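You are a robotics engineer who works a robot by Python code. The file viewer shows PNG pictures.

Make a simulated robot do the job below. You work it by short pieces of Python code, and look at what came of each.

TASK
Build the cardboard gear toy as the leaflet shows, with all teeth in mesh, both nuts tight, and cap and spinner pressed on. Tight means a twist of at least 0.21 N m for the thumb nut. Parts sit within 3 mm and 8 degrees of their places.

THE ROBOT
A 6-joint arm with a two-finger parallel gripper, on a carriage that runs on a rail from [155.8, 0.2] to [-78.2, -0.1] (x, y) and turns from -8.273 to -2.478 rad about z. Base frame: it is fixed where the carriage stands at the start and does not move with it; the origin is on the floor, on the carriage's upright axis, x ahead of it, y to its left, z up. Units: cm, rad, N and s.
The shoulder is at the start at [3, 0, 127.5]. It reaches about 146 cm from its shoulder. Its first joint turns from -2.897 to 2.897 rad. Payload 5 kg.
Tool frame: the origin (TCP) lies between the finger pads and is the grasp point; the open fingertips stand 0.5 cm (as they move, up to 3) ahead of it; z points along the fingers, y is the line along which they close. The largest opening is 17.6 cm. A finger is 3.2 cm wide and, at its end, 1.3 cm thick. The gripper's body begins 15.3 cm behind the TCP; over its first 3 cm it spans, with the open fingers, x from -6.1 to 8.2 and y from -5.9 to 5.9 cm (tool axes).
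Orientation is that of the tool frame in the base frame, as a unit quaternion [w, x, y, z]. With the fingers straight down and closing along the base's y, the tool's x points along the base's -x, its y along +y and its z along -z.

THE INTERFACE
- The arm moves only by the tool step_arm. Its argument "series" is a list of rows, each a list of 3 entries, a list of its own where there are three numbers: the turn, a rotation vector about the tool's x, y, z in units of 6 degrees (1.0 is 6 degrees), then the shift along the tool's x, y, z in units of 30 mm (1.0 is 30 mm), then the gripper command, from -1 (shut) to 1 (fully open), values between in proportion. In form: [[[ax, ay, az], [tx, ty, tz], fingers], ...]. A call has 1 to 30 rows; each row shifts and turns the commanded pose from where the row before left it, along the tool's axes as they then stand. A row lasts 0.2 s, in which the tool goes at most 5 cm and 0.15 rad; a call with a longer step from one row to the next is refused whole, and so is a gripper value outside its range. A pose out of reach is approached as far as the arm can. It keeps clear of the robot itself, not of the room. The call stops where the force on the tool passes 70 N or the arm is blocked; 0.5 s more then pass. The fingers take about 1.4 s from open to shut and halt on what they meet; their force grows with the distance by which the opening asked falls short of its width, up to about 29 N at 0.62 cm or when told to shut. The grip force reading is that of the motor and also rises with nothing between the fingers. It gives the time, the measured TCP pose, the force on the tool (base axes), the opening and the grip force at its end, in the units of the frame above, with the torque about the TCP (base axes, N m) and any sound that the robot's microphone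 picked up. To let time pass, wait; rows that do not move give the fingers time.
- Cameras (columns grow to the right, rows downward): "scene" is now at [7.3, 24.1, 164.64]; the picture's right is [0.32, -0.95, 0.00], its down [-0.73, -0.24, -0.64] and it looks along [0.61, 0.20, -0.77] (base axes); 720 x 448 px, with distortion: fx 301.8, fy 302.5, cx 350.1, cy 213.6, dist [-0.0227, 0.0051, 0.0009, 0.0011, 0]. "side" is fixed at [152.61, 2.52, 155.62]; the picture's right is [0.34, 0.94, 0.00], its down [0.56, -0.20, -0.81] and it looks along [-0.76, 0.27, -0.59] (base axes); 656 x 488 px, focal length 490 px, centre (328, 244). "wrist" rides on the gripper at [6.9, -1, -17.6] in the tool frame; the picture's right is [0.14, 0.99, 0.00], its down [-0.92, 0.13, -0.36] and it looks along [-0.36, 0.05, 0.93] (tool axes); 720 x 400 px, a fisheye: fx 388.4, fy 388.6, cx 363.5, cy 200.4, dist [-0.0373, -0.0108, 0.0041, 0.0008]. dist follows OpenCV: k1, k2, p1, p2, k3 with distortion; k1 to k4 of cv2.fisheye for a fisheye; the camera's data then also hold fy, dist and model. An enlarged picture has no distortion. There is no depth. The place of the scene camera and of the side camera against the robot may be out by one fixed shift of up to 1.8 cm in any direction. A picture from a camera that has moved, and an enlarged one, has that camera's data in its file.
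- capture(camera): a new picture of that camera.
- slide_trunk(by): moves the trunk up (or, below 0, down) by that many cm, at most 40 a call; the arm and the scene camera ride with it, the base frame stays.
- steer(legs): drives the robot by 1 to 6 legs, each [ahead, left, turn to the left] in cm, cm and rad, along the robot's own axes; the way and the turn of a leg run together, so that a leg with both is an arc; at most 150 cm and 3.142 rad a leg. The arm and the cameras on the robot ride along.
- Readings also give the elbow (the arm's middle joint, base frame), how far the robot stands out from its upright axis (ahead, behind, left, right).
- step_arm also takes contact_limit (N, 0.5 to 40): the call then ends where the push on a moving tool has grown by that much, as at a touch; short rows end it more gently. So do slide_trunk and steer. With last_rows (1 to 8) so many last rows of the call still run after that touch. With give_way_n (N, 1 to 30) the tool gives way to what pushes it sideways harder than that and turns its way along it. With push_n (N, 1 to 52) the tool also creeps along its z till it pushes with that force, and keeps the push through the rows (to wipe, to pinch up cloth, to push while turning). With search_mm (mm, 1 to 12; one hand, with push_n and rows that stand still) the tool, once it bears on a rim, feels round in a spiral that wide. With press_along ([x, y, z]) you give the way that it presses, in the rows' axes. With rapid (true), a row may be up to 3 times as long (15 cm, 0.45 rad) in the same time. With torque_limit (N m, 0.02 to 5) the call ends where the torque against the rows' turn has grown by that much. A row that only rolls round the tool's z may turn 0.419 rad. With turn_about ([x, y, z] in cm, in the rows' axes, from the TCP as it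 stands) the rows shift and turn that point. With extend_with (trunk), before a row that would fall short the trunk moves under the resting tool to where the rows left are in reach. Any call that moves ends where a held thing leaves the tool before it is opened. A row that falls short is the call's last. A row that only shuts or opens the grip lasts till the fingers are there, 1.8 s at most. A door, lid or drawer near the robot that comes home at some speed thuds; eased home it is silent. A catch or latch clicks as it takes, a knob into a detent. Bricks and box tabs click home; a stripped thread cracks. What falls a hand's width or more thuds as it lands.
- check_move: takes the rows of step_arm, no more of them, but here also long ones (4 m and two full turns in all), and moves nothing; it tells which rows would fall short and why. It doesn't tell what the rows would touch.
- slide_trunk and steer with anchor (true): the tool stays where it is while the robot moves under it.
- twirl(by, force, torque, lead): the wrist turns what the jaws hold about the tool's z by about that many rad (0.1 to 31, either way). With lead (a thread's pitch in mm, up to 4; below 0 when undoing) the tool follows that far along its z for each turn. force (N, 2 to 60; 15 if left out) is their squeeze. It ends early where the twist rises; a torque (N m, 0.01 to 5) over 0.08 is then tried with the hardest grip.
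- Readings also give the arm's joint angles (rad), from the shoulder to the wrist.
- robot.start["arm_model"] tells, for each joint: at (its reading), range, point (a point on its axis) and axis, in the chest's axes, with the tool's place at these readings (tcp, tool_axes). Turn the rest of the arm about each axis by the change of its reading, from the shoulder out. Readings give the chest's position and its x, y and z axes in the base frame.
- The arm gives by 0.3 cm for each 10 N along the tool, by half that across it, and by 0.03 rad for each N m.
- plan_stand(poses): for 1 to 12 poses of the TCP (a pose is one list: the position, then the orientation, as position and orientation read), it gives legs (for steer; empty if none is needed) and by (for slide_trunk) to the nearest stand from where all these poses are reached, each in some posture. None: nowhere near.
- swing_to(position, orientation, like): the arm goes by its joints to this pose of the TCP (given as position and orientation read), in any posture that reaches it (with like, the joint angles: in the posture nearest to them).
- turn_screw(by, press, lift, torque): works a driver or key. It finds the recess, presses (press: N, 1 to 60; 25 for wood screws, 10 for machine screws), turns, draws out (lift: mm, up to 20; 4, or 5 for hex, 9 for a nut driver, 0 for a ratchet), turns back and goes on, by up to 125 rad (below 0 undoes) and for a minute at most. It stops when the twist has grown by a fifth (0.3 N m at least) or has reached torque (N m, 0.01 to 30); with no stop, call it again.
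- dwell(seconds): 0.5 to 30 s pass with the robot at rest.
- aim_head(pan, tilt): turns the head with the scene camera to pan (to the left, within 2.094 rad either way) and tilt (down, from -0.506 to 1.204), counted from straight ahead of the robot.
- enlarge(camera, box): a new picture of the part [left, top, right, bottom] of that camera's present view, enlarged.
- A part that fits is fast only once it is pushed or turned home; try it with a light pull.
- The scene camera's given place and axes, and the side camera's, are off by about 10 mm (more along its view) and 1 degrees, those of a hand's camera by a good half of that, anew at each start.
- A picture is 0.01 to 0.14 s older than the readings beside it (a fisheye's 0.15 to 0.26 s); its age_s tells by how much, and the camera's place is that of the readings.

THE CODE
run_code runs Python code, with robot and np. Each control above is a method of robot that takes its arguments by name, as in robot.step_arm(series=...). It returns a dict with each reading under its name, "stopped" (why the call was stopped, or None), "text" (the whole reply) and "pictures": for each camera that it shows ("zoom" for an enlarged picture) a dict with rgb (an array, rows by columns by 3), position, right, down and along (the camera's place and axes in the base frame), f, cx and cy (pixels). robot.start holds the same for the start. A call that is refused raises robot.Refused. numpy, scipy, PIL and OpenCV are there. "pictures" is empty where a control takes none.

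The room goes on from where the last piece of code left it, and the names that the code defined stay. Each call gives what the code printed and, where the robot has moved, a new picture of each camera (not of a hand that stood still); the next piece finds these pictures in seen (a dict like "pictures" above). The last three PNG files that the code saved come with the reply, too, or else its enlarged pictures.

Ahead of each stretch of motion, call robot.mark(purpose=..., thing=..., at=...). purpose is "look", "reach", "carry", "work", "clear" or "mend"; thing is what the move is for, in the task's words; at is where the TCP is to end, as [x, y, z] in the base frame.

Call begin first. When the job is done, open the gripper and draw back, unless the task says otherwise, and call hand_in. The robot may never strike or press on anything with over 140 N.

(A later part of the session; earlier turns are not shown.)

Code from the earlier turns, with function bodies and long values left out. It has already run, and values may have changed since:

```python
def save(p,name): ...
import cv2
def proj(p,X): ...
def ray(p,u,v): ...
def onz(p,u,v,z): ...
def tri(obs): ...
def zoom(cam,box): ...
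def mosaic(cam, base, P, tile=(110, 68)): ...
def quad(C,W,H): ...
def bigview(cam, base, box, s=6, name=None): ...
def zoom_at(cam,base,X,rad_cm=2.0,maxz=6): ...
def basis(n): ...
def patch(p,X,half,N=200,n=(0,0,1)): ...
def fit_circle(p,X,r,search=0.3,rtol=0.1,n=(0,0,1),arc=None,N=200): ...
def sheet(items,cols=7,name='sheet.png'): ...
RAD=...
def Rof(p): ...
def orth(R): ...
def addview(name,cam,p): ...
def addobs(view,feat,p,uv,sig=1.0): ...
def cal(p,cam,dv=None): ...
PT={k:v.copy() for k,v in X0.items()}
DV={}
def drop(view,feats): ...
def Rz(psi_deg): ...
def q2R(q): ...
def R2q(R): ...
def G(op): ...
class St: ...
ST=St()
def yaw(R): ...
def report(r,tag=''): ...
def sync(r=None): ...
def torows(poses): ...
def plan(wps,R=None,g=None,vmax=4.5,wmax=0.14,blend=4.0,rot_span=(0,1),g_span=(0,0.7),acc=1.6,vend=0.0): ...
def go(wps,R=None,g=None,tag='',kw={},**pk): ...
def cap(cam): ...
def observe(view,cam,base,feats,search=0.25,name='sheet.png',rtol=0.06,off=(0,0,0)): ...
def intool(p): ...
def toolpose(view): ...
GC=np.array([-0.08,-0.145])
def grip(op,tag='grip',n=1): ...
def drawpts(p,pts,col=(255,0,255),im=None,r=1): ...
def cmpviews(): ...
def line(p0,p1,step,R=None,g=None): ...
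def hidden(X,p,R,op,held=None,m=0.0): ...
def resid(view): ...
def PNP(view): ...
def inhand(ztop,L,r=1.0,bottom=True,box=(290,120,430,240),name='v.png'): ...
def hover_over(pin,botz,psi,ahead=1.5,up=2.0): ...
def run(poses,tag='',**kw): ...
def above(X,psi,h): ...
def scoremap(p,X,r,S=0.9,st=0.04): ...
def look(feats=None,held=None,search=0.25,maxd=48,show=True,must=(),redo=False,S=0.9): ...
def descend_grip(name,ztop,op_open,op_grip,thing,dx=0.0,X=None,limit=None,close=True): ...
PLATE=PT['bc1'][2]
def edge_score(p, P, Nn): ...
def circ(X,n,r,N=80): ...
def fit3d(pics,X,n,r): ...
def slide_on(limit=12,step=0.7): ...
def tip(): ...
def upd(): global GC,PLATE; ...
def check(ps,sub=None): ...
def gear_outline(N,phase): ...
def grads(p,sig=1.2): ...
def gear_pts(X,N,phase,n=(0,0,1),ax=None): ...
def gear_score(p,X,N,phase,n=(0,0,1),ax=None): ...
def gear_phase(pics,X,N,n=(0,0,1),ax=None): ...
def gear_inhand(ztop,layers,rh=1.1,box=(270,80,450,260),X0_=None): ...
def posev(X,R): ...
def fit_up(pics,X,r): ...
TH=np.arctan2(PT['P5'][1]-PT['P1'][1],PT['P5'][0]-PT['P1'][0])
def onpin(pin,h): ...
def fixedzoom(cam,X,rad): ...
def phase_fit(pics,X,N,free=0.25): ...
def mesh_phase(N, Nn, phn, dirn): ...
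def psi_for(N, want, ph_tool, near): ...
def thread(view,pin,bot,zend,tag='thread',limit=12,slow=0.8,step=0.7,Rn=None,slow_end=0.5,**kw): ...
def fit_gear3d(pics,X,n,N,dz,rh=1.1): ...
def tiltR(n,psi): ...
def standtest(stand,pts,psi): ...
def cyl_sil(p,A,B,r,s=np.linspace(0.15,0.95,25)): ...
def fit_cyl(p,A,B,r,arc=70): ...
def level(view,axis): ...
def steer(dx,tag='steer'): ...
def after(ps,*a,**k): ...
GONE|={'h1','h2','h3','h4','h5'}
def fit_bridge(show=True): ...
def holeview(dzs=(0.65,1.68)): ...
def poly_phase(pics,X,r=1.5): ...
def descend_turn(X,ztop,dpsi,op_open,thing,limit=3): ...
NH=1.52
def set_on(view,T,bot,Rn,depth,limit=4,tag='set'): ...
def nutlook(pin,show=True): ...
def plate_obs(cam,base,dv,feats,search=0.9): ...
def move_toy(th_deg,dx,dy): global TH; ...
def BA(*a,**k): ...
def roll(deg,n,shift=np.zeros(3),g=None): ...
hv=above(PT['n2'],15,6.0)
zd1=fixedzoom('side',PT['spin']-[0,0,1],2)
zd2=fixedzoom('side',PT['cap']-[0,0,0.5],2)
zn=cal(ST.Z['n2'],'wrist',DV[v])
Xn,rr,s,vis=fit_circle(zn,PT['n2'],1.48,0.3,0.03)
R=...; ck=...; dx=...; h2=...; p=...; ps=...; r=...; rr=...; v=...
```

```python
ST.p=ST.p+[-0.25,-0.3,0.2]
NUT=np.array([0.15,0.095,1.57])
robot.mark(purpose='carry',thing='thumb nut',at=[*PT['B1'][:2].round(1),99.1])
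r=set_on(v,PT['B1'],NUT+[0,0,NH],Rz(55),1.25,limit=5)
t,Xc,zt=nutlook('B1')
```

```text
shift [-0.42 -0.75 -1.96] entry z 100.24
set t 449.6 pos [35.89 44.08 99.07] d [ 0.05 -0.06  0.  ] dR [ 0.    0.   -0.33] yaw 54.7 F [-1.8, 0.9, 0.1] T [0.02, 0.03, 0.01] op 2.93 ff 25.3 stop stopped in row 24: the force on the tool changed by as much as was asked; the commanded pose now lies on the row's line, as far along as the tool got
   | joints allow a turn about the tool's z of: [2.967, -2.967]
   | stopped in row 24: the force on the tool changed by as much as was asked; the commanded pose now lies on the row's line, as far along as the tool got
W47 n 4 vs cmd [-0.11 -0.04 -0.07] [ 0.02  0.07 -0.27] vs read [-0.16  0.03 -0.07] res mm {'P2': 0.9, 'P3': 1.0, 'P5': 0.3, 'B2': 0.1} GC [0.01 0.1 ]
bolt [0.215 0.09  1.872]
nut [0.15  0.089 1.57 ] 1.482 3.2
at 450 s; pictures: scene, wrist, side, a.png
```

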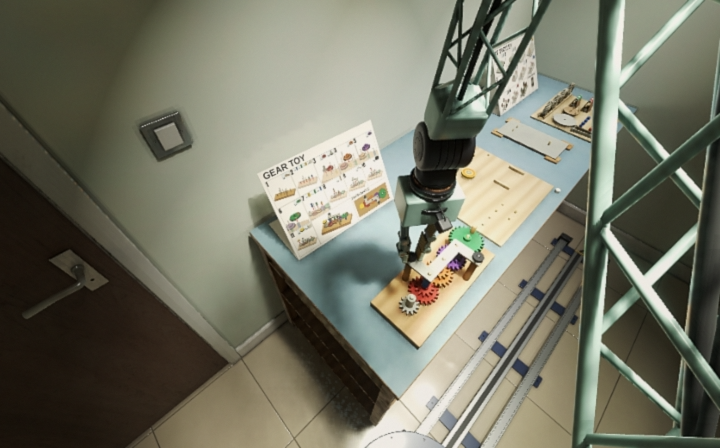

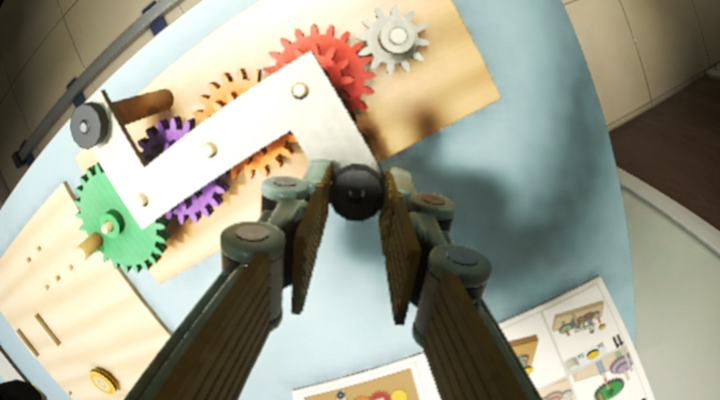

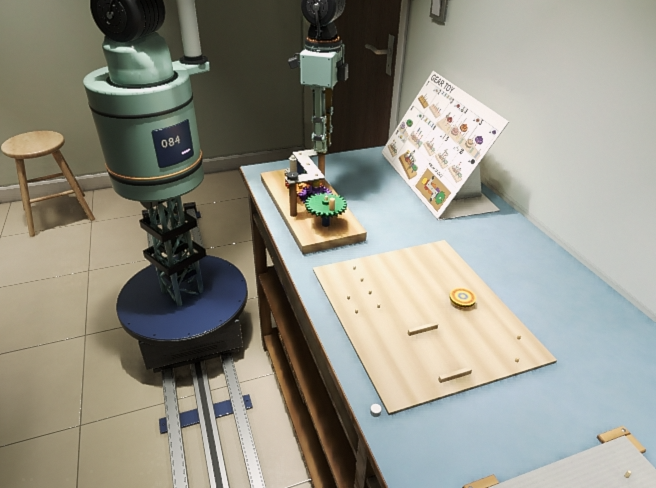

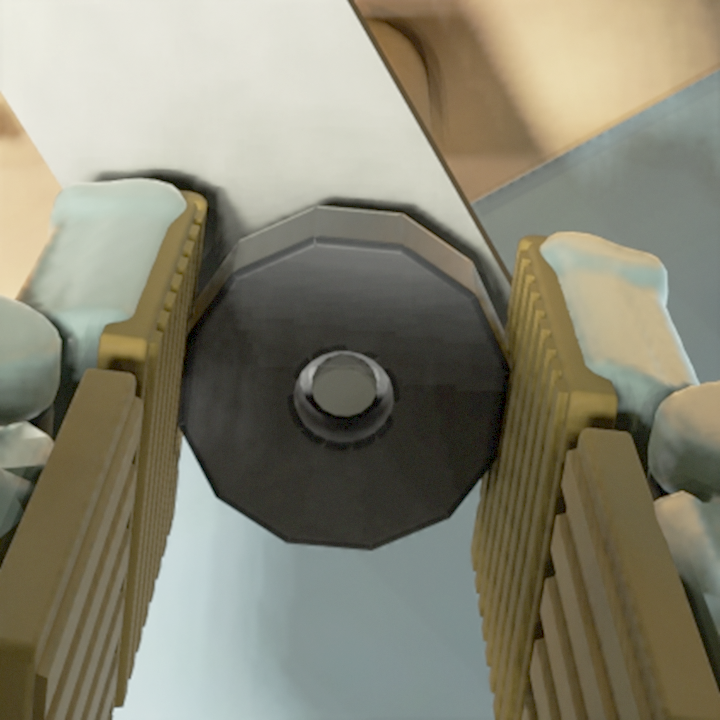

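```python
robot.mark(purpose='work',thing='thumb nut',at=[*PT['B1'][:2].round(1),98.7])
r=grip(3.5,'ease')
r=run(line(ST.p,ST.p+ST.R@np.array([0.13,0,0]),0.045),'centre')
r=robot.twirl(by=31,force=20,torque=0.3,lead=1.0);sync(r);ST.g=G(r['opening']);report(r,'twirl');print(r['joint angles'])
o3,i3=plate_obs('side',cap('side'),DV['B0'],['bc1','bc2','bc4']);sheet(i3,8,'a.png')
zh=zoom('wrist',(300,140,420,240));save((255*(zh['rgb']/255.)**0.5).astype(np.uint8),'b.png')
```

```text
ease t 450.4 pos [35.87 44.   99.11] d [ 0.03 -0.14  0.04] dR [ 0.    0.   -0.33] yaw 54.7 F [-0.5, 0.7, -0.3] T [0.01, 0.0, -0.02] op 3.51 ff 0.0 stop None
   | mean force: [-0.15, 0.45, 0.05]
   | joints allow a turn about the tool's z of: [2.967, -2.967]
centre t 451.3 pos [35.87 43.94 99.12] d [ 0.1  -0.09  0.05] dR [ 0.21 -0.15 -0.23] yaw 54.8 F [-0.5, 0.5, 0.4] T [0.01, -0.01, 0.01] op 3.51 ff 0.1 stop None
   | joints allow a turn about the tool's z of: [2.967, -2.967]
twirl t 519.4 pos [35.85 44.05 98.89] d [0. 0. 0.] dR [0. 0. 0.] yaw -95.8 F [0.0, 0.4, -1.0] T [0.0, -0.03, -0.02] op 4.36 ff 0.1 stop None
   | mean force: [0.6, -0.34, -0.56]
   | fingers rolled: 21.468
   | strokes: 8
[-0.408, 0.616, 0.0, 2.346, 0.0, 0.182, 2.581]
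at 519 s; pictures: scene, wrist, side, a.png, b.png
```

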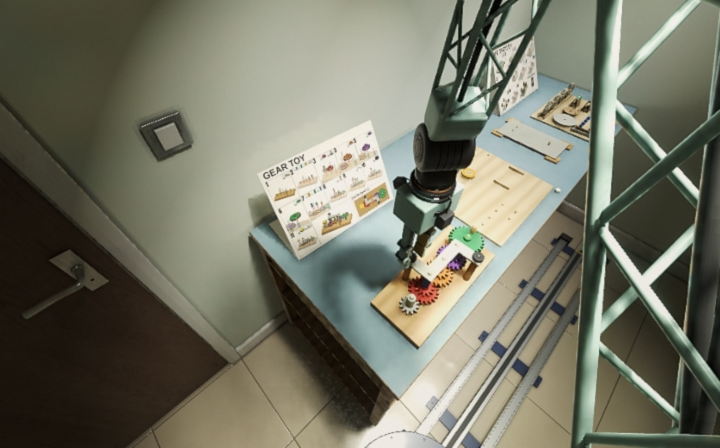

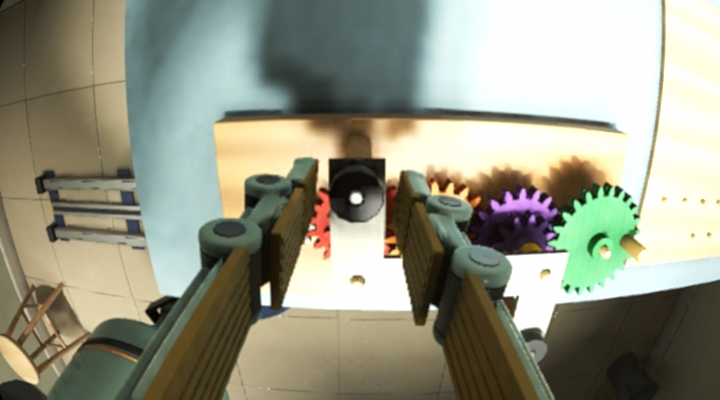

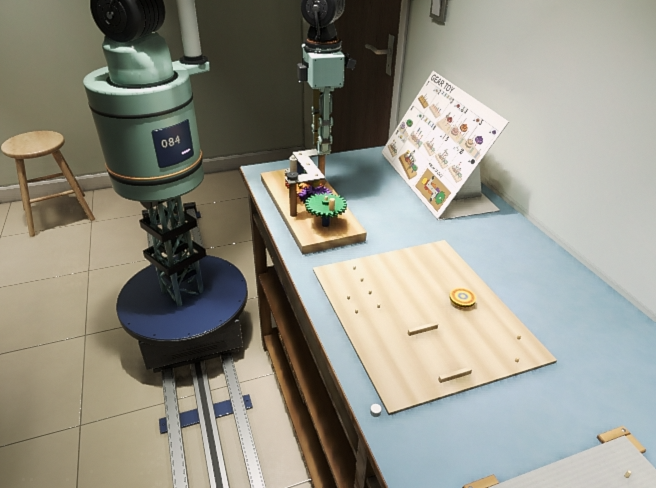

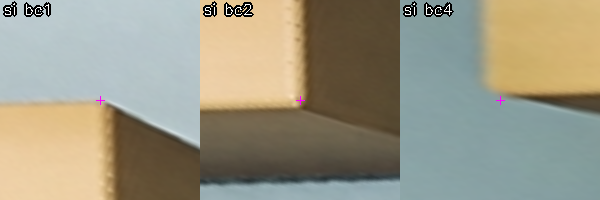

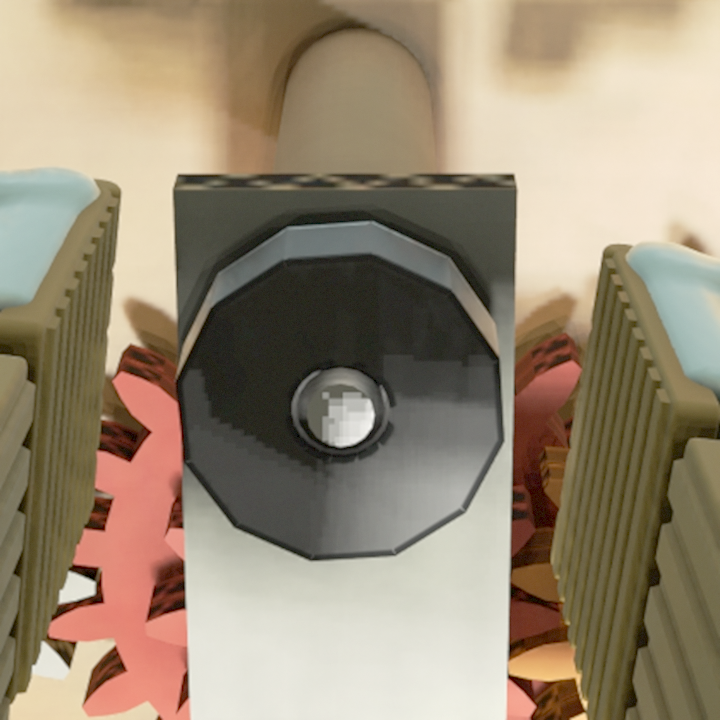

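```python
r=robot.twirl(by=10,force=20,torque=0.3,lead=1.0);sync(r);ST.g=G(r['opening']);report(r,'twirl');print(r['joint angles'])
o3,i3=plate_obs('side',cap('side'),DV['B0'],['bc1','bc2','bc4']);sheet(i3,8,'a.png')
zh=zoom('wrist',(300,140,420,240));save((255*(zh['rgb']/255.)**0.5).astype(np.uint8),'b.png')
zt=intool(zh);Xc,rr,s,vis=fit_circle(zt,np.array([0,0.1,1.6]),1.48,0.3,0.04);print('nut',Xc.round(3),round(rr,3),round(s,1),poly_phase([zt],Xc,1.5))
```

```text
twirl t 558.5 pos [35.8  43.94 98.61] d [0. 0. 0.] dR [0. 0. 0.] yaw 55.9 F [-0.7, 0.0, 0.6] T [0.01, 0.0, 0.0] op 4.36 ff 0.0 stop the twist at the wrist rose to the torque asked for
   | mean force: [0.14, -0.07, -0.02]
   | fingers rolled: 4.608
   | strokes: 5
   | stopped: the twist at the wrist rose to the torque asked for
[-0.408, 0.618, 0.0, 2.346, 0.003, 0.18, -0.068]
nut [-0.043  0.08   1.6  ] 1.474 3.3 (np.float64(16.0), np.float64(3.12), np.float64(2.05))
at 559 s; pictures: scene, wrist, side, a.png, b.png
```

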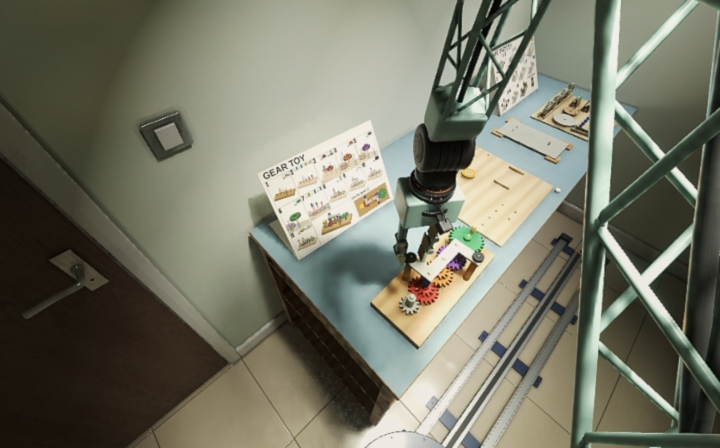

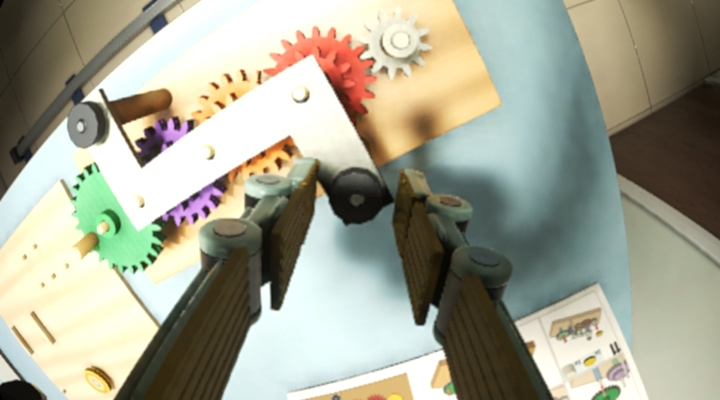

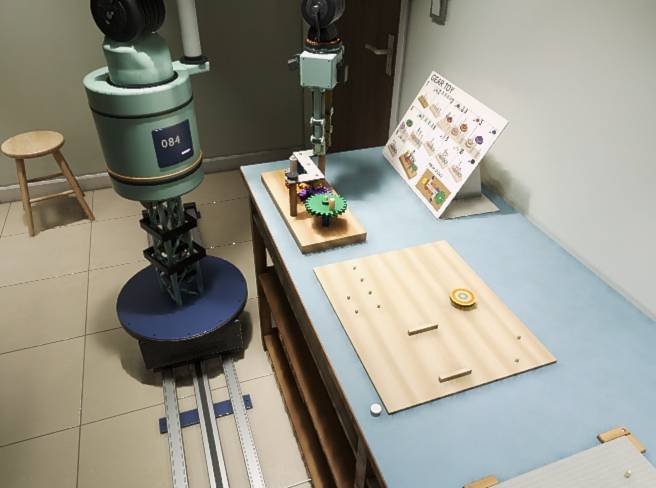

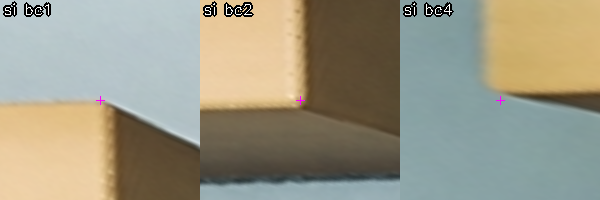

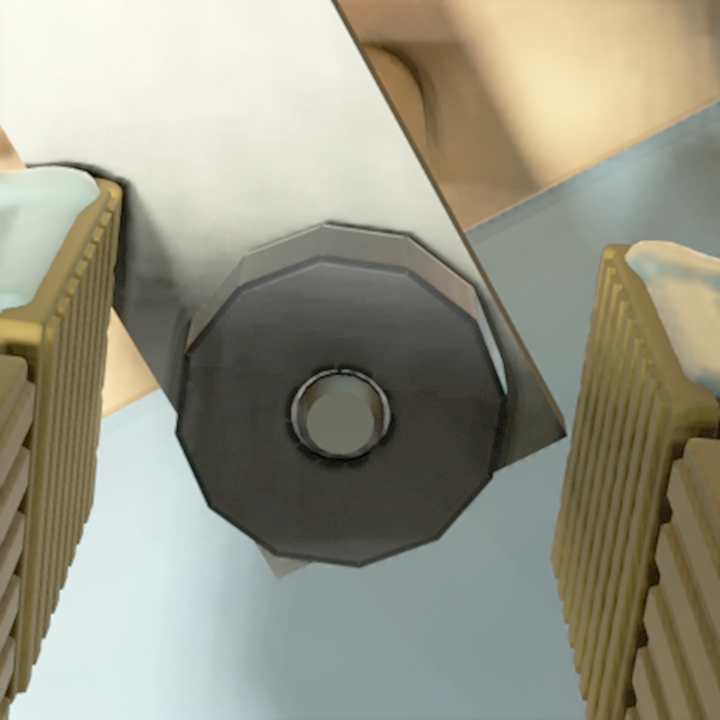

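```python
move_toy(-0.1,0.04,0.0)
ST.p=ST.p+[-0.08,0.0,-0.05]
P1=PT['P1'];print(P1,PT['spin'],PT['cap'])
def rows_at(pts,psi,dz):
    return robot.check_move(series=torows([(np.array(q,float)+[0,0,dz],Rz(psi),ST.g) for q in pts]))['text']
for dz in(8,10):
    print(dz,'spin',rows_at([[40,44,103],[70,50,101],[90,57,91],[90,57,86]],10,dz))
    print(dz,'P1',rows_at([[45,42,103],[35,38,103],[P1[0]+2,P1[1],102]]+[[P1[0],P1[1],z] for z in(101,99,97,95,94)],2,dz))
    print(dz,'cap',rows_at([[45,42,103],[80,35,101],[108.5,28.9,91],[108.5,28.9,85]],0,dz),rows_at([[60,38,103],[55.8,38.4,100],[55.8,38.4,95]],90,dz))
```

```text
[29.32004002 37.63133443 90.13434733] [89.97077753 57.05520684 84.81992177] [108.38194603  28.75353761  83.43808735]
8 spin every row is in reach
8 P1 every row is in reach
8 cap every row is in reach every row is in reach
10 spin every row is in reach
10 P1 every row is in reach
10 cap every row is in reach every row is in reach
at 559 s; pictures: scene, wrist, side
```

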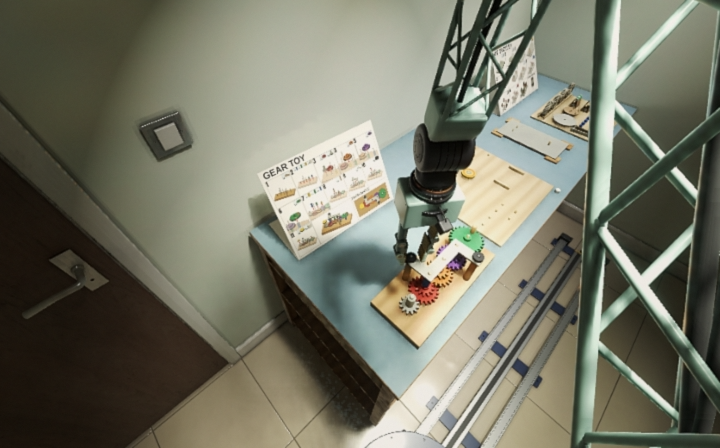

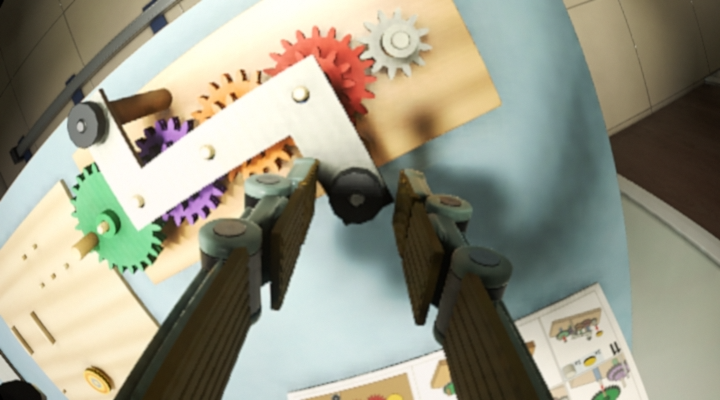

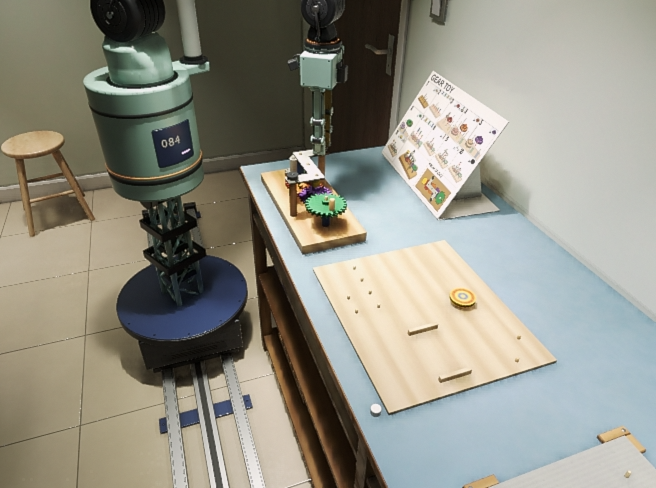

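```python
v=look(feats=['P2','P3','P4','P5','B1','B2'],must=['B1'],show=False)
GSw=onpin('P1',1.1+5.32);z=cal(zoom_at('wrist',cal(ST.W,'wrist',DV[v]),GSw,2),'wrist',DV[v])
Xg,rr,s,vis=fit_circle(z,GSw,1.096,0.25,0.03);print('shoulder',Xg,Xg-GSw,rr,s)
Xp,rp_,s,vis2=fit_circle(z,GSw+[0,0,0.6],0.58,0.2,0.1);print('peg',Xp-GSw,rp_,s);save(np.hstack([vis,vis2]),'v.png')
PT['GS']=Xg;RAD['GS']=1.096
hv=above(PT['spin'],5,6.0)
robot.mark(purpose='reach',thing='spinner',at=[*hv[:2].round(1),86.4])
h2=hv+[0,0,10]
ps=after(line(ST.p,ST.p+[0,0,1.0],0.5),[[ST.p[0],ST.p[1],104],[h2[0]-6,h2[1]-1.5,103],h2],Rz(5),G(7.2),blend=3,rot_span=(0.12,0.9),g_span=(0.15,0.8));ck=check(ps);print(len(ps),ck)
if 'every row' in ck:
    r=run(ps,'to spin');c0=r['chest position'][2];r=robot.slide_trunk(by=-10);ST.p=ST.p+[0,0,r['chest position'][2]-c0];report(r,'trunk')
    v=look(must=['spin']);p,R=toolpose(v);print(R.T@(PT['spin']-p))
    zn=cal(zoom_at('wrist',cal(ST.W,'wrist',DV[v]),PT['spin'],3),'wrist',DV[v]);Xs,rr,s,vis=fit_circle(zn,PT['spin'],2.7,0.2,0.02,N=400);print(Xs-PT['spin'],rr,s);save(zn,'a.png')
```

```text
W48 n 5 vs cmd [-0.19 -0.03  0.  ] [ 0.02  0.01 -0.07] vs read [-0.19 -0.03  0.  ] res mm {'P2': 0.5, 'P3': 0.9, 'P5': 0.3, 'B1': 0.2, 'B2': 0.2} GC [0.01 0.1 ]
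shoulder [29.36100499 37.63646628 91.50598931] [0.04096498 0.00513185 0.        ] 1.0917000250000002 3.287198305130005
peg [0.0612025 0.0278575 0.6      ] 0.6260766666666667 2.8910818099975586
18 every row is in reach
to spin t 562.6 pos [ 90.01  57.08 101.3 ] d [0.02 0.12 0.48] dR [-0.02  0.46  0.04] yaw 5.0 F [0.3, -0.1, 0.9] T [-0.01, 0.02, -0.02] op 7.18 ff 0.2 stop None
   | joints allow a turn about the tool's z of: [2.443, -3.491]
trunk t 564.4 pos [90.   56.87 91.27] d [ 0.01 -0.09  0.2 ] dR [0.11 0.12 0.27] yaw 5.3 F [0.1, -0.2, -1.3] T [-0.03, -0.01, 0.02] op 7.18 ff 0.1 stop None
W49 n 2 vs cmd [-0.14 -0.09  0.12] [0.05 0.27 0.14] vs read [-0.14 -0.01 -0.08] res mm {'spin': 0.1, 'cap': 0.0} GC [0.01 0.1 ]
[-0.16184037  0.17312487  6.36562422]
[0.0037   0.016795 0.      ] 2.7092700000000005 2.8891706466674805
at 564 s; pictures: scene, wrist, side, v.png, sheet.png, a.png
```

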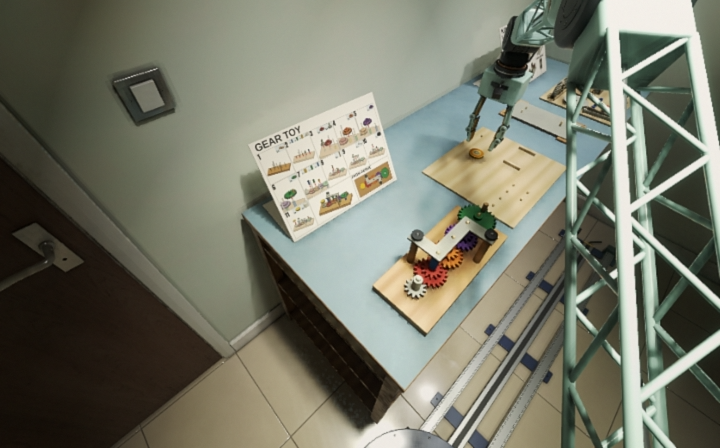

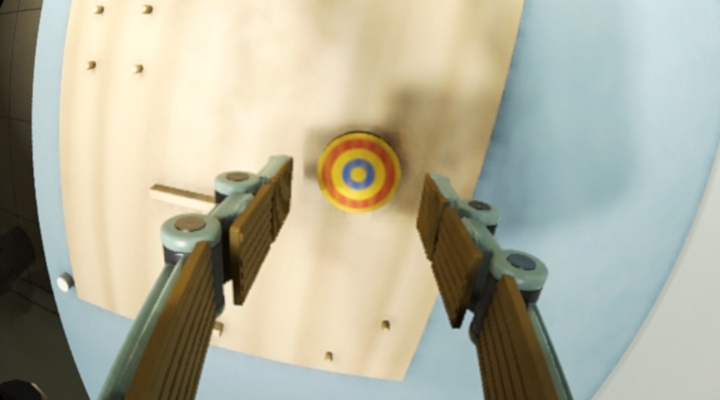

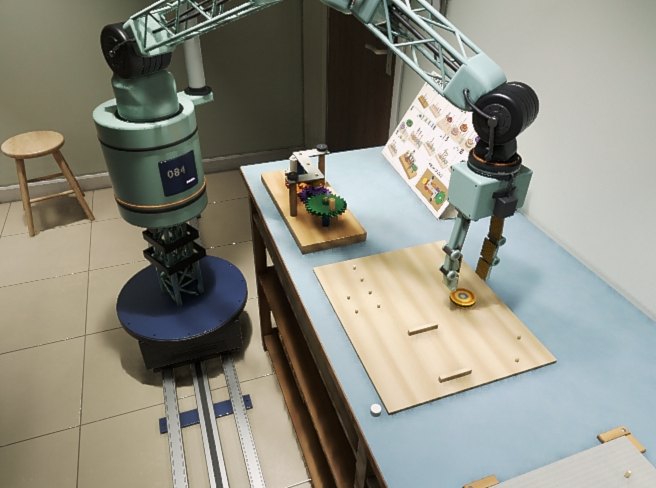

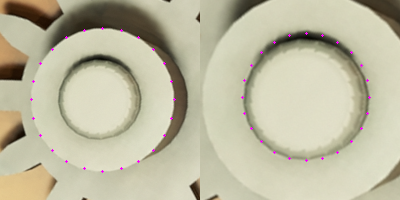

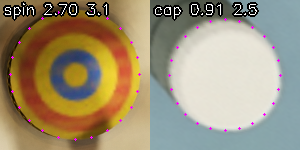

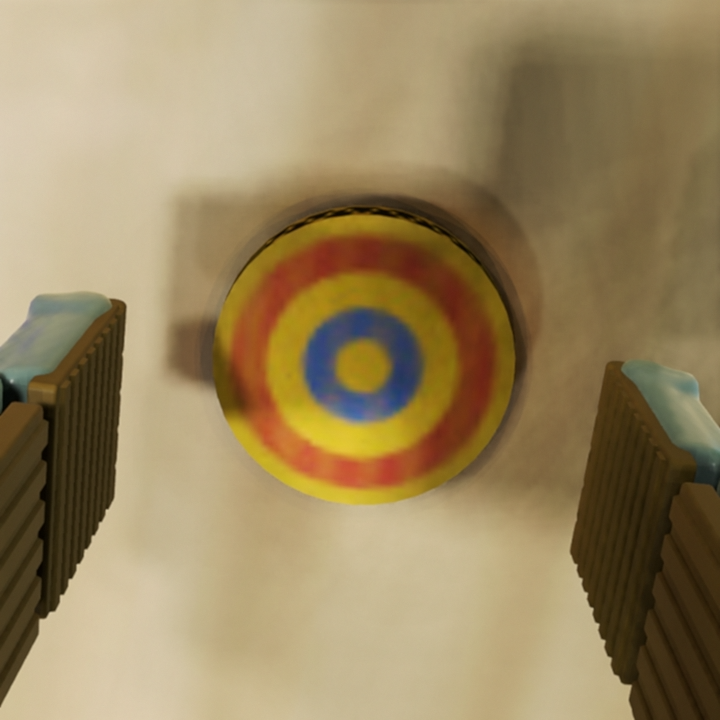

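```python
r=descend_turn(Xs,1.45,0.0,6.8,'spinner')
if not r['stopped']:
    r=grip(0);GONE.add('spin')
    psi=np.degrees(TH);PEG=PT['GS']+[0,0,0.7];hov=hover_over(PEG,3.3,psi,ahead=0,up=1.0)
    robot.mark(purpose='carry',thing='spinner',at=[*PEG[:2].round(1),94.8])
    ps=after(line(ST.p,ST.p+[0,0,1.2],0.6),[[ST.p[0],ST.p[1],101],[50,44,104.5],[hov[0]-0.1,hov[1],104.5],hov],Rz(psi),blend=3.5,rot_span=(0.2,0.8));ck=check(ps);print(ck,hov,len(ps))
    if 'every row' in ck:
        r=run(ps,'carry');v=look(feats=['P2','P3','P4','B1','B2'],held=(2.7,1.45,2.4))
        zh=zoom('wrist',(270,90,450,270));zt=intool(zh)
        Xc,rr,s,vis=fit_circle(zt,np.array([*GC,1.45]),2.7,0.3,0.02,N=400);print('spinner',Xc,rr,s)
        p,R=toolpose(v);print('peg',R.T@(PEG-p),R.T@[0,0,-1],ST.r['joint angles'])
        zc=cal(zh,'wrist',DV[v]);o=phase_fit([zc],onpin('P1',2.4),12);print(o,PT['GS']-PT['P1'])
        save(drawpts(zc,gear_pts(onpin('P1',2.4)+[*o[0][1],0],12,o[0][0])[0]),'a.png')
```

```text
descend [ 0.15  0.11 -4.92]
down t 567.4 pos [90.13 57.21 86.26] d [-0.01  0.14  0.11] dR [0.1  0.23 0.27] yaw 5.3 F [0.3, 0.4, -1.0] T [-0.05, -0.02, 0.0] op 6.71 ff 0.1 stop None
   | joints allow a turn about the tool's z of: [2.443, -3.491]
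grip t 568.5 pos [90.15 57.21 86.21] d [0.01 0.14 0.06] dR [0.1  0.23 0.27] yaw 5.3 F [0.6, -0.3, -0.4] T [-0.02, 0.01, 0.02] op 5.38 ff 28.7 stop None
   | mean force: [0.0, -0.07, -0.11]
   | joints allow a turn about the tool's z of: [2.443, -3.491]
every row is in reach [29.37565834 37.53771905 96.50598931] 23
carry t 573.6 pos [29.38 37.48 96.67] d [ 0.   -0.06  0.16] dR [-0.12  0.34  0.08] yaw 1.6 F [-0.9, -0.7, 1.2] T [0.01, -0.01, -0.02] op 5.38 ff 28.5 stop None
   | joints allow a turn about the tool's z of: [2.094, -3.84]
W50 n 2 vs cmd [ 0.1  -0.35  0.24] [-0.1   0.19  0.01] vs read [ 0.1  -0.29  0.07] res mm {'P2': 0.3, 'P3': 0.4} GC [0.01 0.1 ]
spinner [0.03342932 0.08746128 1.45      ] 2.731494375 2.587442636489868
peg [0.09238263 0.45761615 4.53617488] [-0.00328368  0.00164504  0.99999326] [-0.429, 0.419, 0.0, 2.506, 0.012, 0.22, 0.888]
[(np.float64(0.016439699469715248), array([0.31, 0.02]), np.float64(1.26), np.float64(0.86))] [0.04096498 0.00513185 1.37164198]
at 574 s; pictures: scene, wrist, side, sheet.png, a.png
```

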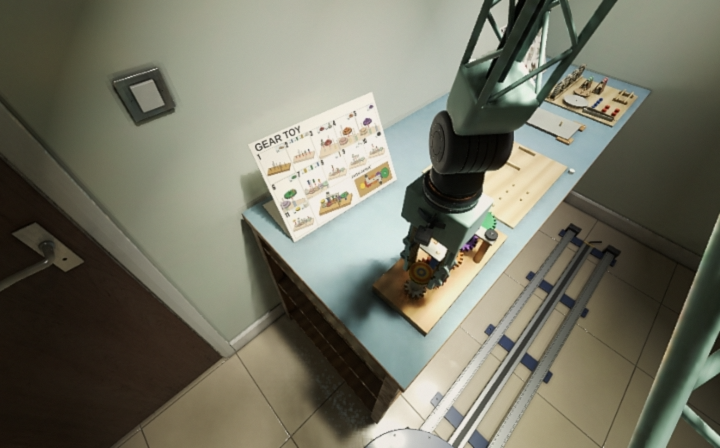

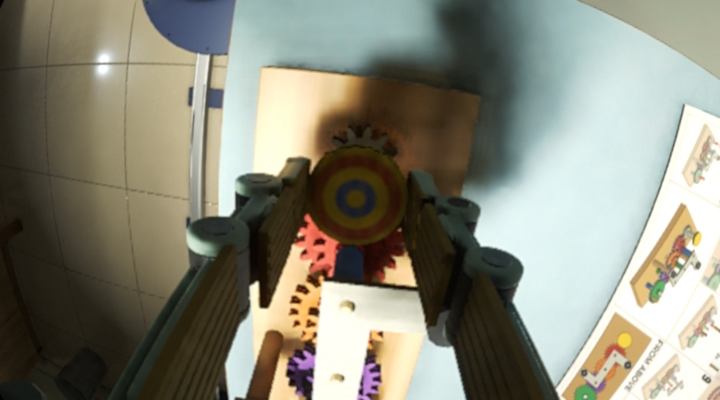

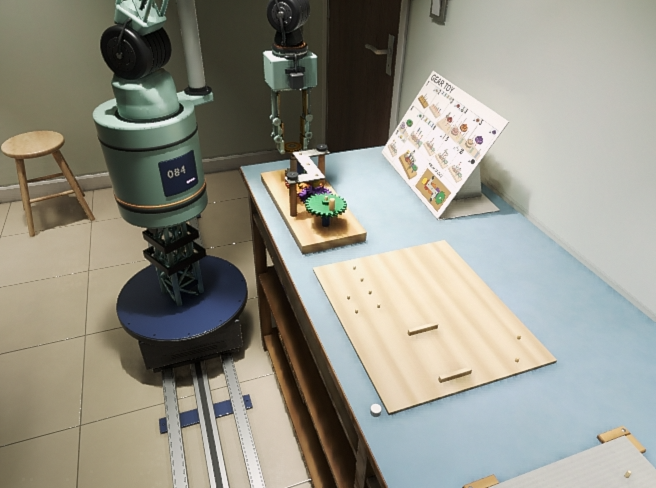

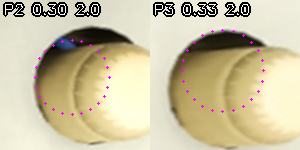

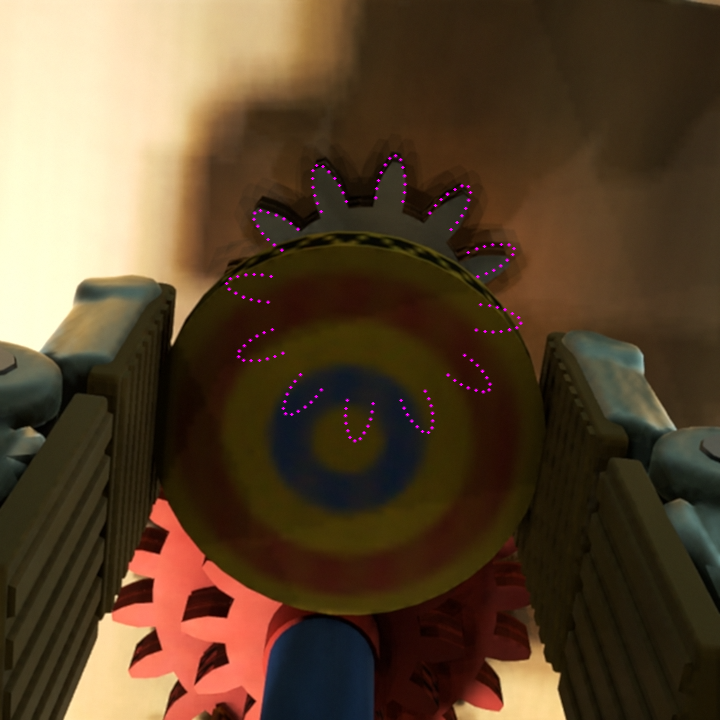

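```python
drop(v,list(PT));DV[v]=np.zeros(6)
def patches(view,feats,half=0.8,N=320,name='a.png',gam=0.7):
    items=[];ST.PZ={}
    for k in feats:
        z=zoom_at('wrist',cal(ST.W,'wrist',DV[view]),PT[k],1.2);zc=cal(z,'wrist',DV[view]);ST.PZ[k]=(z,zc,half,N)
        im=patch(zc,PT[k],half,N);im=(255*(im/255.)**gam).astype(np.uint8);cv2.drawMarker(im,(N//2,N//2),(255,0,255),markerSize=10)
        if k in RAD:cv2.circle(im,(N//2,N//2),int(RAD[k]*N/2/half),(255,0,255),1)
        items.append((k,im))
    sheet(items,4,name)
patches(v,['bc3','bc4','P2','P3'])
zd=fixedzoom('side',PEG+[0,0,1.5],3);zs=fixedzoom('scene',PEG+[0,0,0],3.5)
save(np.hstack([(255*(zd['rgb'][:450]/255.)**0.6).astype(np.uint8),(255*(zs['rgb']/255.)**0.6).astype(np.uint8)]),'b.png')
```

```text
at 574 s; pictures: a.png, b.png
```

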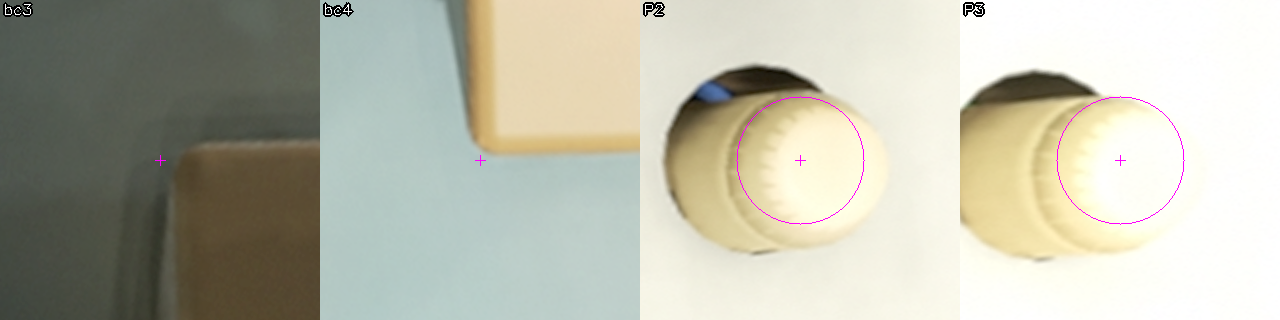

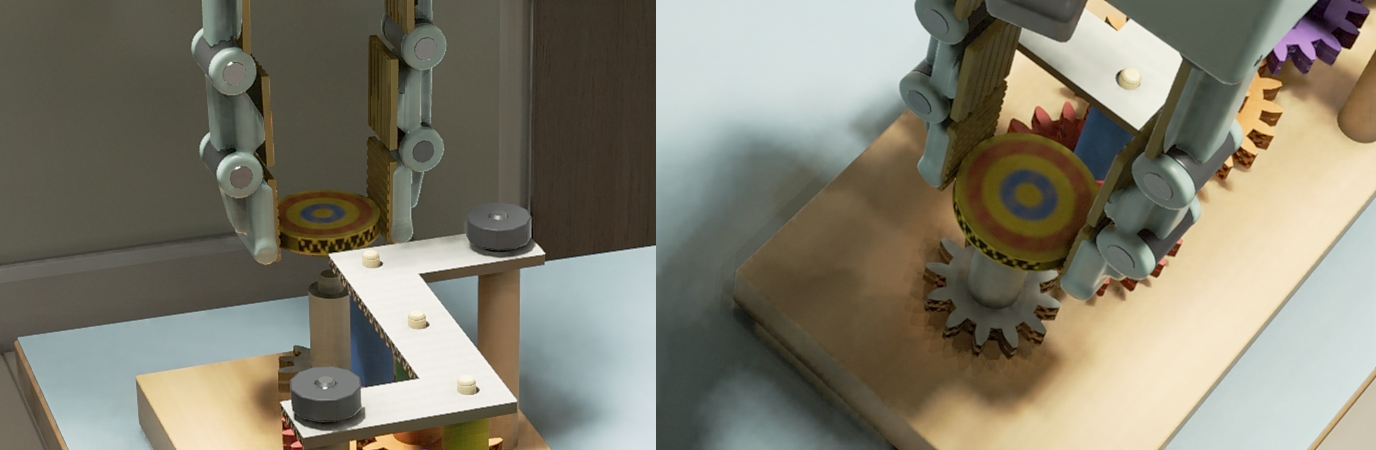

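```python
p,R=toolpose(v);Sw=p+R@Xc;print('spinner top (reading)',Sw.round(2),'peg',PEG.round(2))
Gt=np.array([PEG[0],PEG[1],PLATE+2.4])
o=phase_fit([zs],Gt,12,0.5);print('scene gear',np.degrees(o[0][0]),o[0][1:]);gph=o[0][0]
X1,rr,s,vis1=fit_circle(zs,Sw,2.7,0.7,0.02,N=400);print('scene spinner',(X1-Sw).round(2),rr,s)
X2,rr,s,vis2=fit_circle(zd,Sw,2.7,0.5,0.02,N=400);print('side spinner',(X2-Sw).round(2),rr,s)
X3,rr,s,vis3=fit_circle(zd,PT['GS'],1.096,0.4,0.02,N=400);print('side shoulder',(X3-PT['GS']).round(2),rr,s)
zc=cal(zh,'wrist',DV[v]);best=None
for dx in np.arange(-0.4,0.41,0.02):
    for dy in np.arange(-0.4,0.41,0.02):
        P,T=gear_pts(Gt+[dx,dy,0],12,gph);k=(P[:,0]<Gt[0]-1.2);gx,gy=grads(zc)
        q=proj(zc,P[k]);t=proj(zc,P[k]+0.01*T[k])-q;t/=np.linalg.norm(t,axis=1,keepdims=True)
        a=cv2.remap(gx,q[None,:,0].astype(np.float32),q[None,:,1].astype(np.float32),cv2.INTER_LINEAR)[0];b=cv2.remap(gy,q[None,:,0].astype(np.float32),q[None,:,1].astype(np.float32),cv2.INTER_LINEAR)[0]
        s=np.sqrt(np.linalg.norm(a*t[:,1:2]-b*t[:,0:1],axis=1)).mean()
        if best is None or s>best[0]:best=(s,dx,dy)
print('wrist gear',np.round(best,2))
im=drawpts(zc,gear_pts(Gt+[best[1],best[2],0],12,gph)[0],im=(255*(zc['rgb']/255.)**0.5).astype(np.uint8))[100:330,200:560]
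save(np.hstack([vis1,vis2,vis3,cv2.resize(im,(626,400))]),'a.png')
```

```text
spinner top (reading) [29.21 37.37 95.13] peg [29.36 37.64 92.21]
scene gear 27.604627915445107 (array([-0.22,  0.02]), np.float64(2.51), np.float64(1.39))
scene spinner [-0.22  0.08  0.  ] 2.7383750000000004 1.8802320957183838
side spinner [-0.29  0.19  0.  ] 2.7135357142857144 1.3056219816207886
side shoulder [0.26 0.01 0.  ] 1.0740800000000001 1.6868715286254883
wrist gear [ 2.51  0.08 -0.02]
at 574 s; pictures: a.png
```

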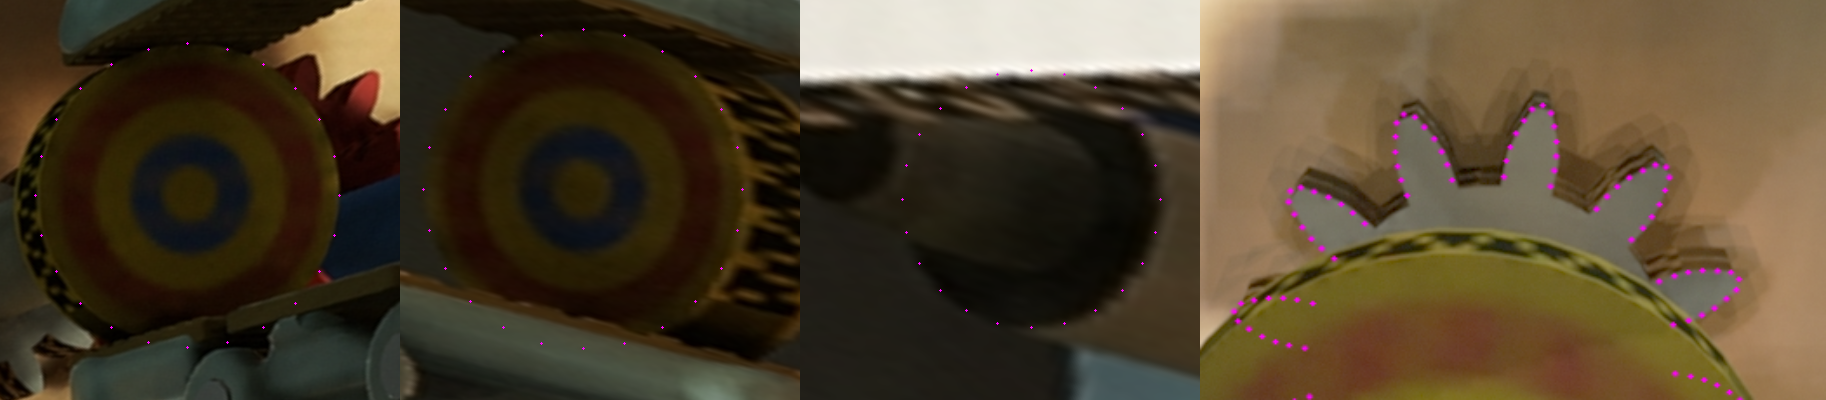

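```python
import inspect
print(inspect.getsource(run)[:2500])
zs=fixedzoom('side',PEG+[0,0,1.0],5); zc=fixedzoom('scene',PEG+[0,0,1.0],5)
w=cap('wrist')
save(zs['rgb'],'a.png');save(zc['rgb'],'b.png');save(w['rgb'],'c.png')
```

```text
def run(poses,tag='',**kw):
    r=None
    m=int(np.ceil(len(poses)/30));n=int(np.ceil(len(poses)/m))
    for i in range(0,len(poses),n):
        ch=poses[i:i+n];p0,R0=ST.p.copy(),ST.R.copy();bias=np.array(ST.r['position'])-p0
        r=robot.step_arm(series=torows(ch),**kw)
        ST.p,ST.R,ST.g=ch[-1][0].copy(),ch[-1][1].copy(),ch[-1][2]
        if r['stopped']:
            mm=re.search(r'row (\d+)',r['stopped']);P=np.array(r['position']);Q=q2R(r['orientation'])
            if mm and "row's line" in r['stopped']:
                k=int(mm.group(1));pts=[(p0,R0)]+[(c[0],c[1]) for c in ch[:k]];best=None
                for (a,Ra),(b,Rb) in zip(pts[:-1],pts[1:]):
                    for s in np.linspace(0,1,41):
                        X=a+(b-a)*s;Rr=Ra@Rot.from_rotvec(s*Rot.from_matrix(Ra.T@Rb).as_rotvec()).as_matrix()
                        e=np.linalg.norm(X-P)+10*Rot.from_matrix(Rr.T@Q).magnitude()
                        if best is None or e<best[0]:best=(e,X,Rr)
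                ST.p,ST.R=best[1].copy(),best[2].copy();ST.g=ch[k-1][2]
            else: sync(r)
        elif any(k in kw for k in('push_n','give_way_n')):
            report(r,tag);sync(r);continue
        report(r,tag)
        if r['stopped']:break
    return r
at 574 s; pictures: a.png, b.png, c.png
```

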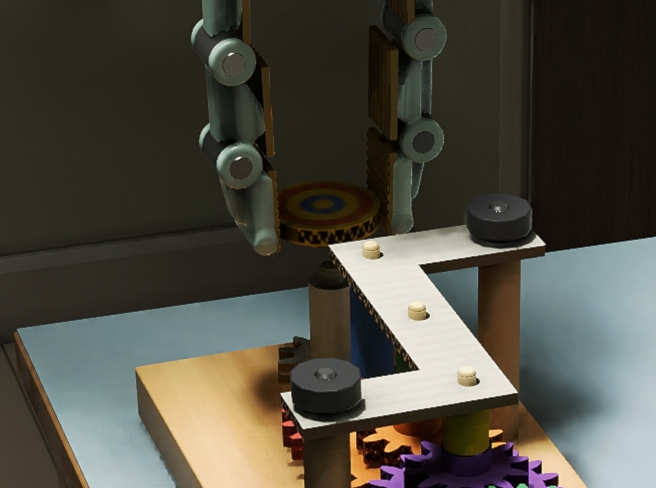

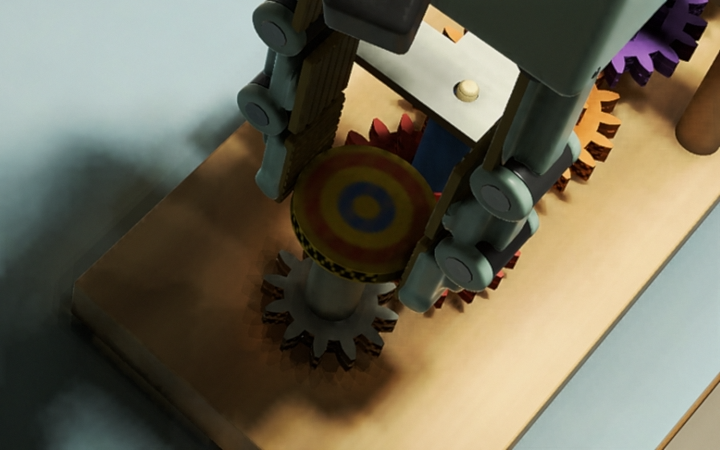

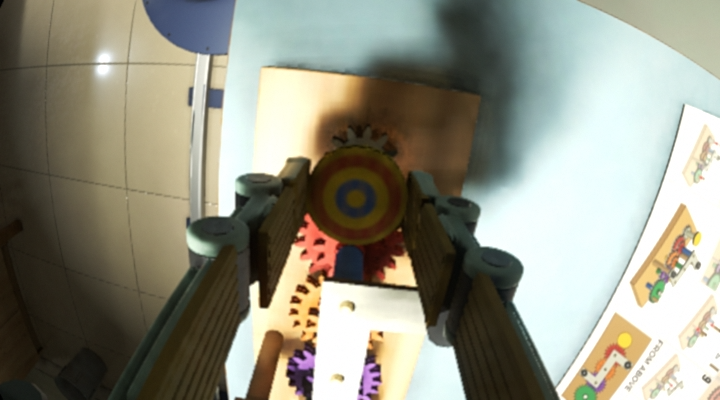

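```python
a=ST.p+np.array([0.18,0.19,-0.75]);b=a.copy();b[2]=94.55
robot.mark(purpose='carry',thing='spinner',at=[round(a[0],1),round(a[1],1),94.8])
r=run(line(ST.p,a,0.11)+line(a,b,0.1),'set spinner',contact_limit=5)
print(r['text'])
zs=fixedzoom('side',PEG+[0,0,0.5],4); zc=fixedzoom('scene',PEG+[0,0,0.5],4)
save(zs['rgb'],'a.png');save(zc['rgb'],'b.png')
```

```text
set spinner t 578.1 pos [29.48 37.56 94.83] d [-0.08 -0.17  0.28] dR [0.23 0.   0.08] yaw 1.6 F [-0.2, 0.2, 0.1] T [0.0, 0.01, 0.02] op 5.38 ff 28.8 stop None
   | joints allow a turn about the tool's z of: [2.094, -3.84]
t: 578.1
position: [29.48, 37.56, 94.83]
orientation: [0.0, -0.014, 1.0, 0.002]
force: [-0.2, 0.2, 0.1]
wrist_torque: [0.0, 0.01, 0.02]
opening: 5.38
finger_force: 28.8
joint angles: [-0.428, 0.457, 0.0, 2.517, 0.014, 0.164, 0.885]
elbow: [21.94, 27.53, 173.97]
joints allow a turn about the tool's z of: [2.094, -3.84]
trunk travel left (down, up): [-13.9, 21.1]
robot x, y, heading: [0.1, -0.06, 0.496]
stands out: [163.3, 95.3, 60.4, 97.6]
chest position: [0.09, -0.15, 117.51]
chest axes: [[0.8769, 0.4807, -0.0001], [-0.4807, 0.8769, -0.0001], [0.0, 0.0001, 1.0]]
head pan, tilt: [0.321, 0.874]
at 578 s; pictures: scene, wrist, side, a.png, b.png
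```

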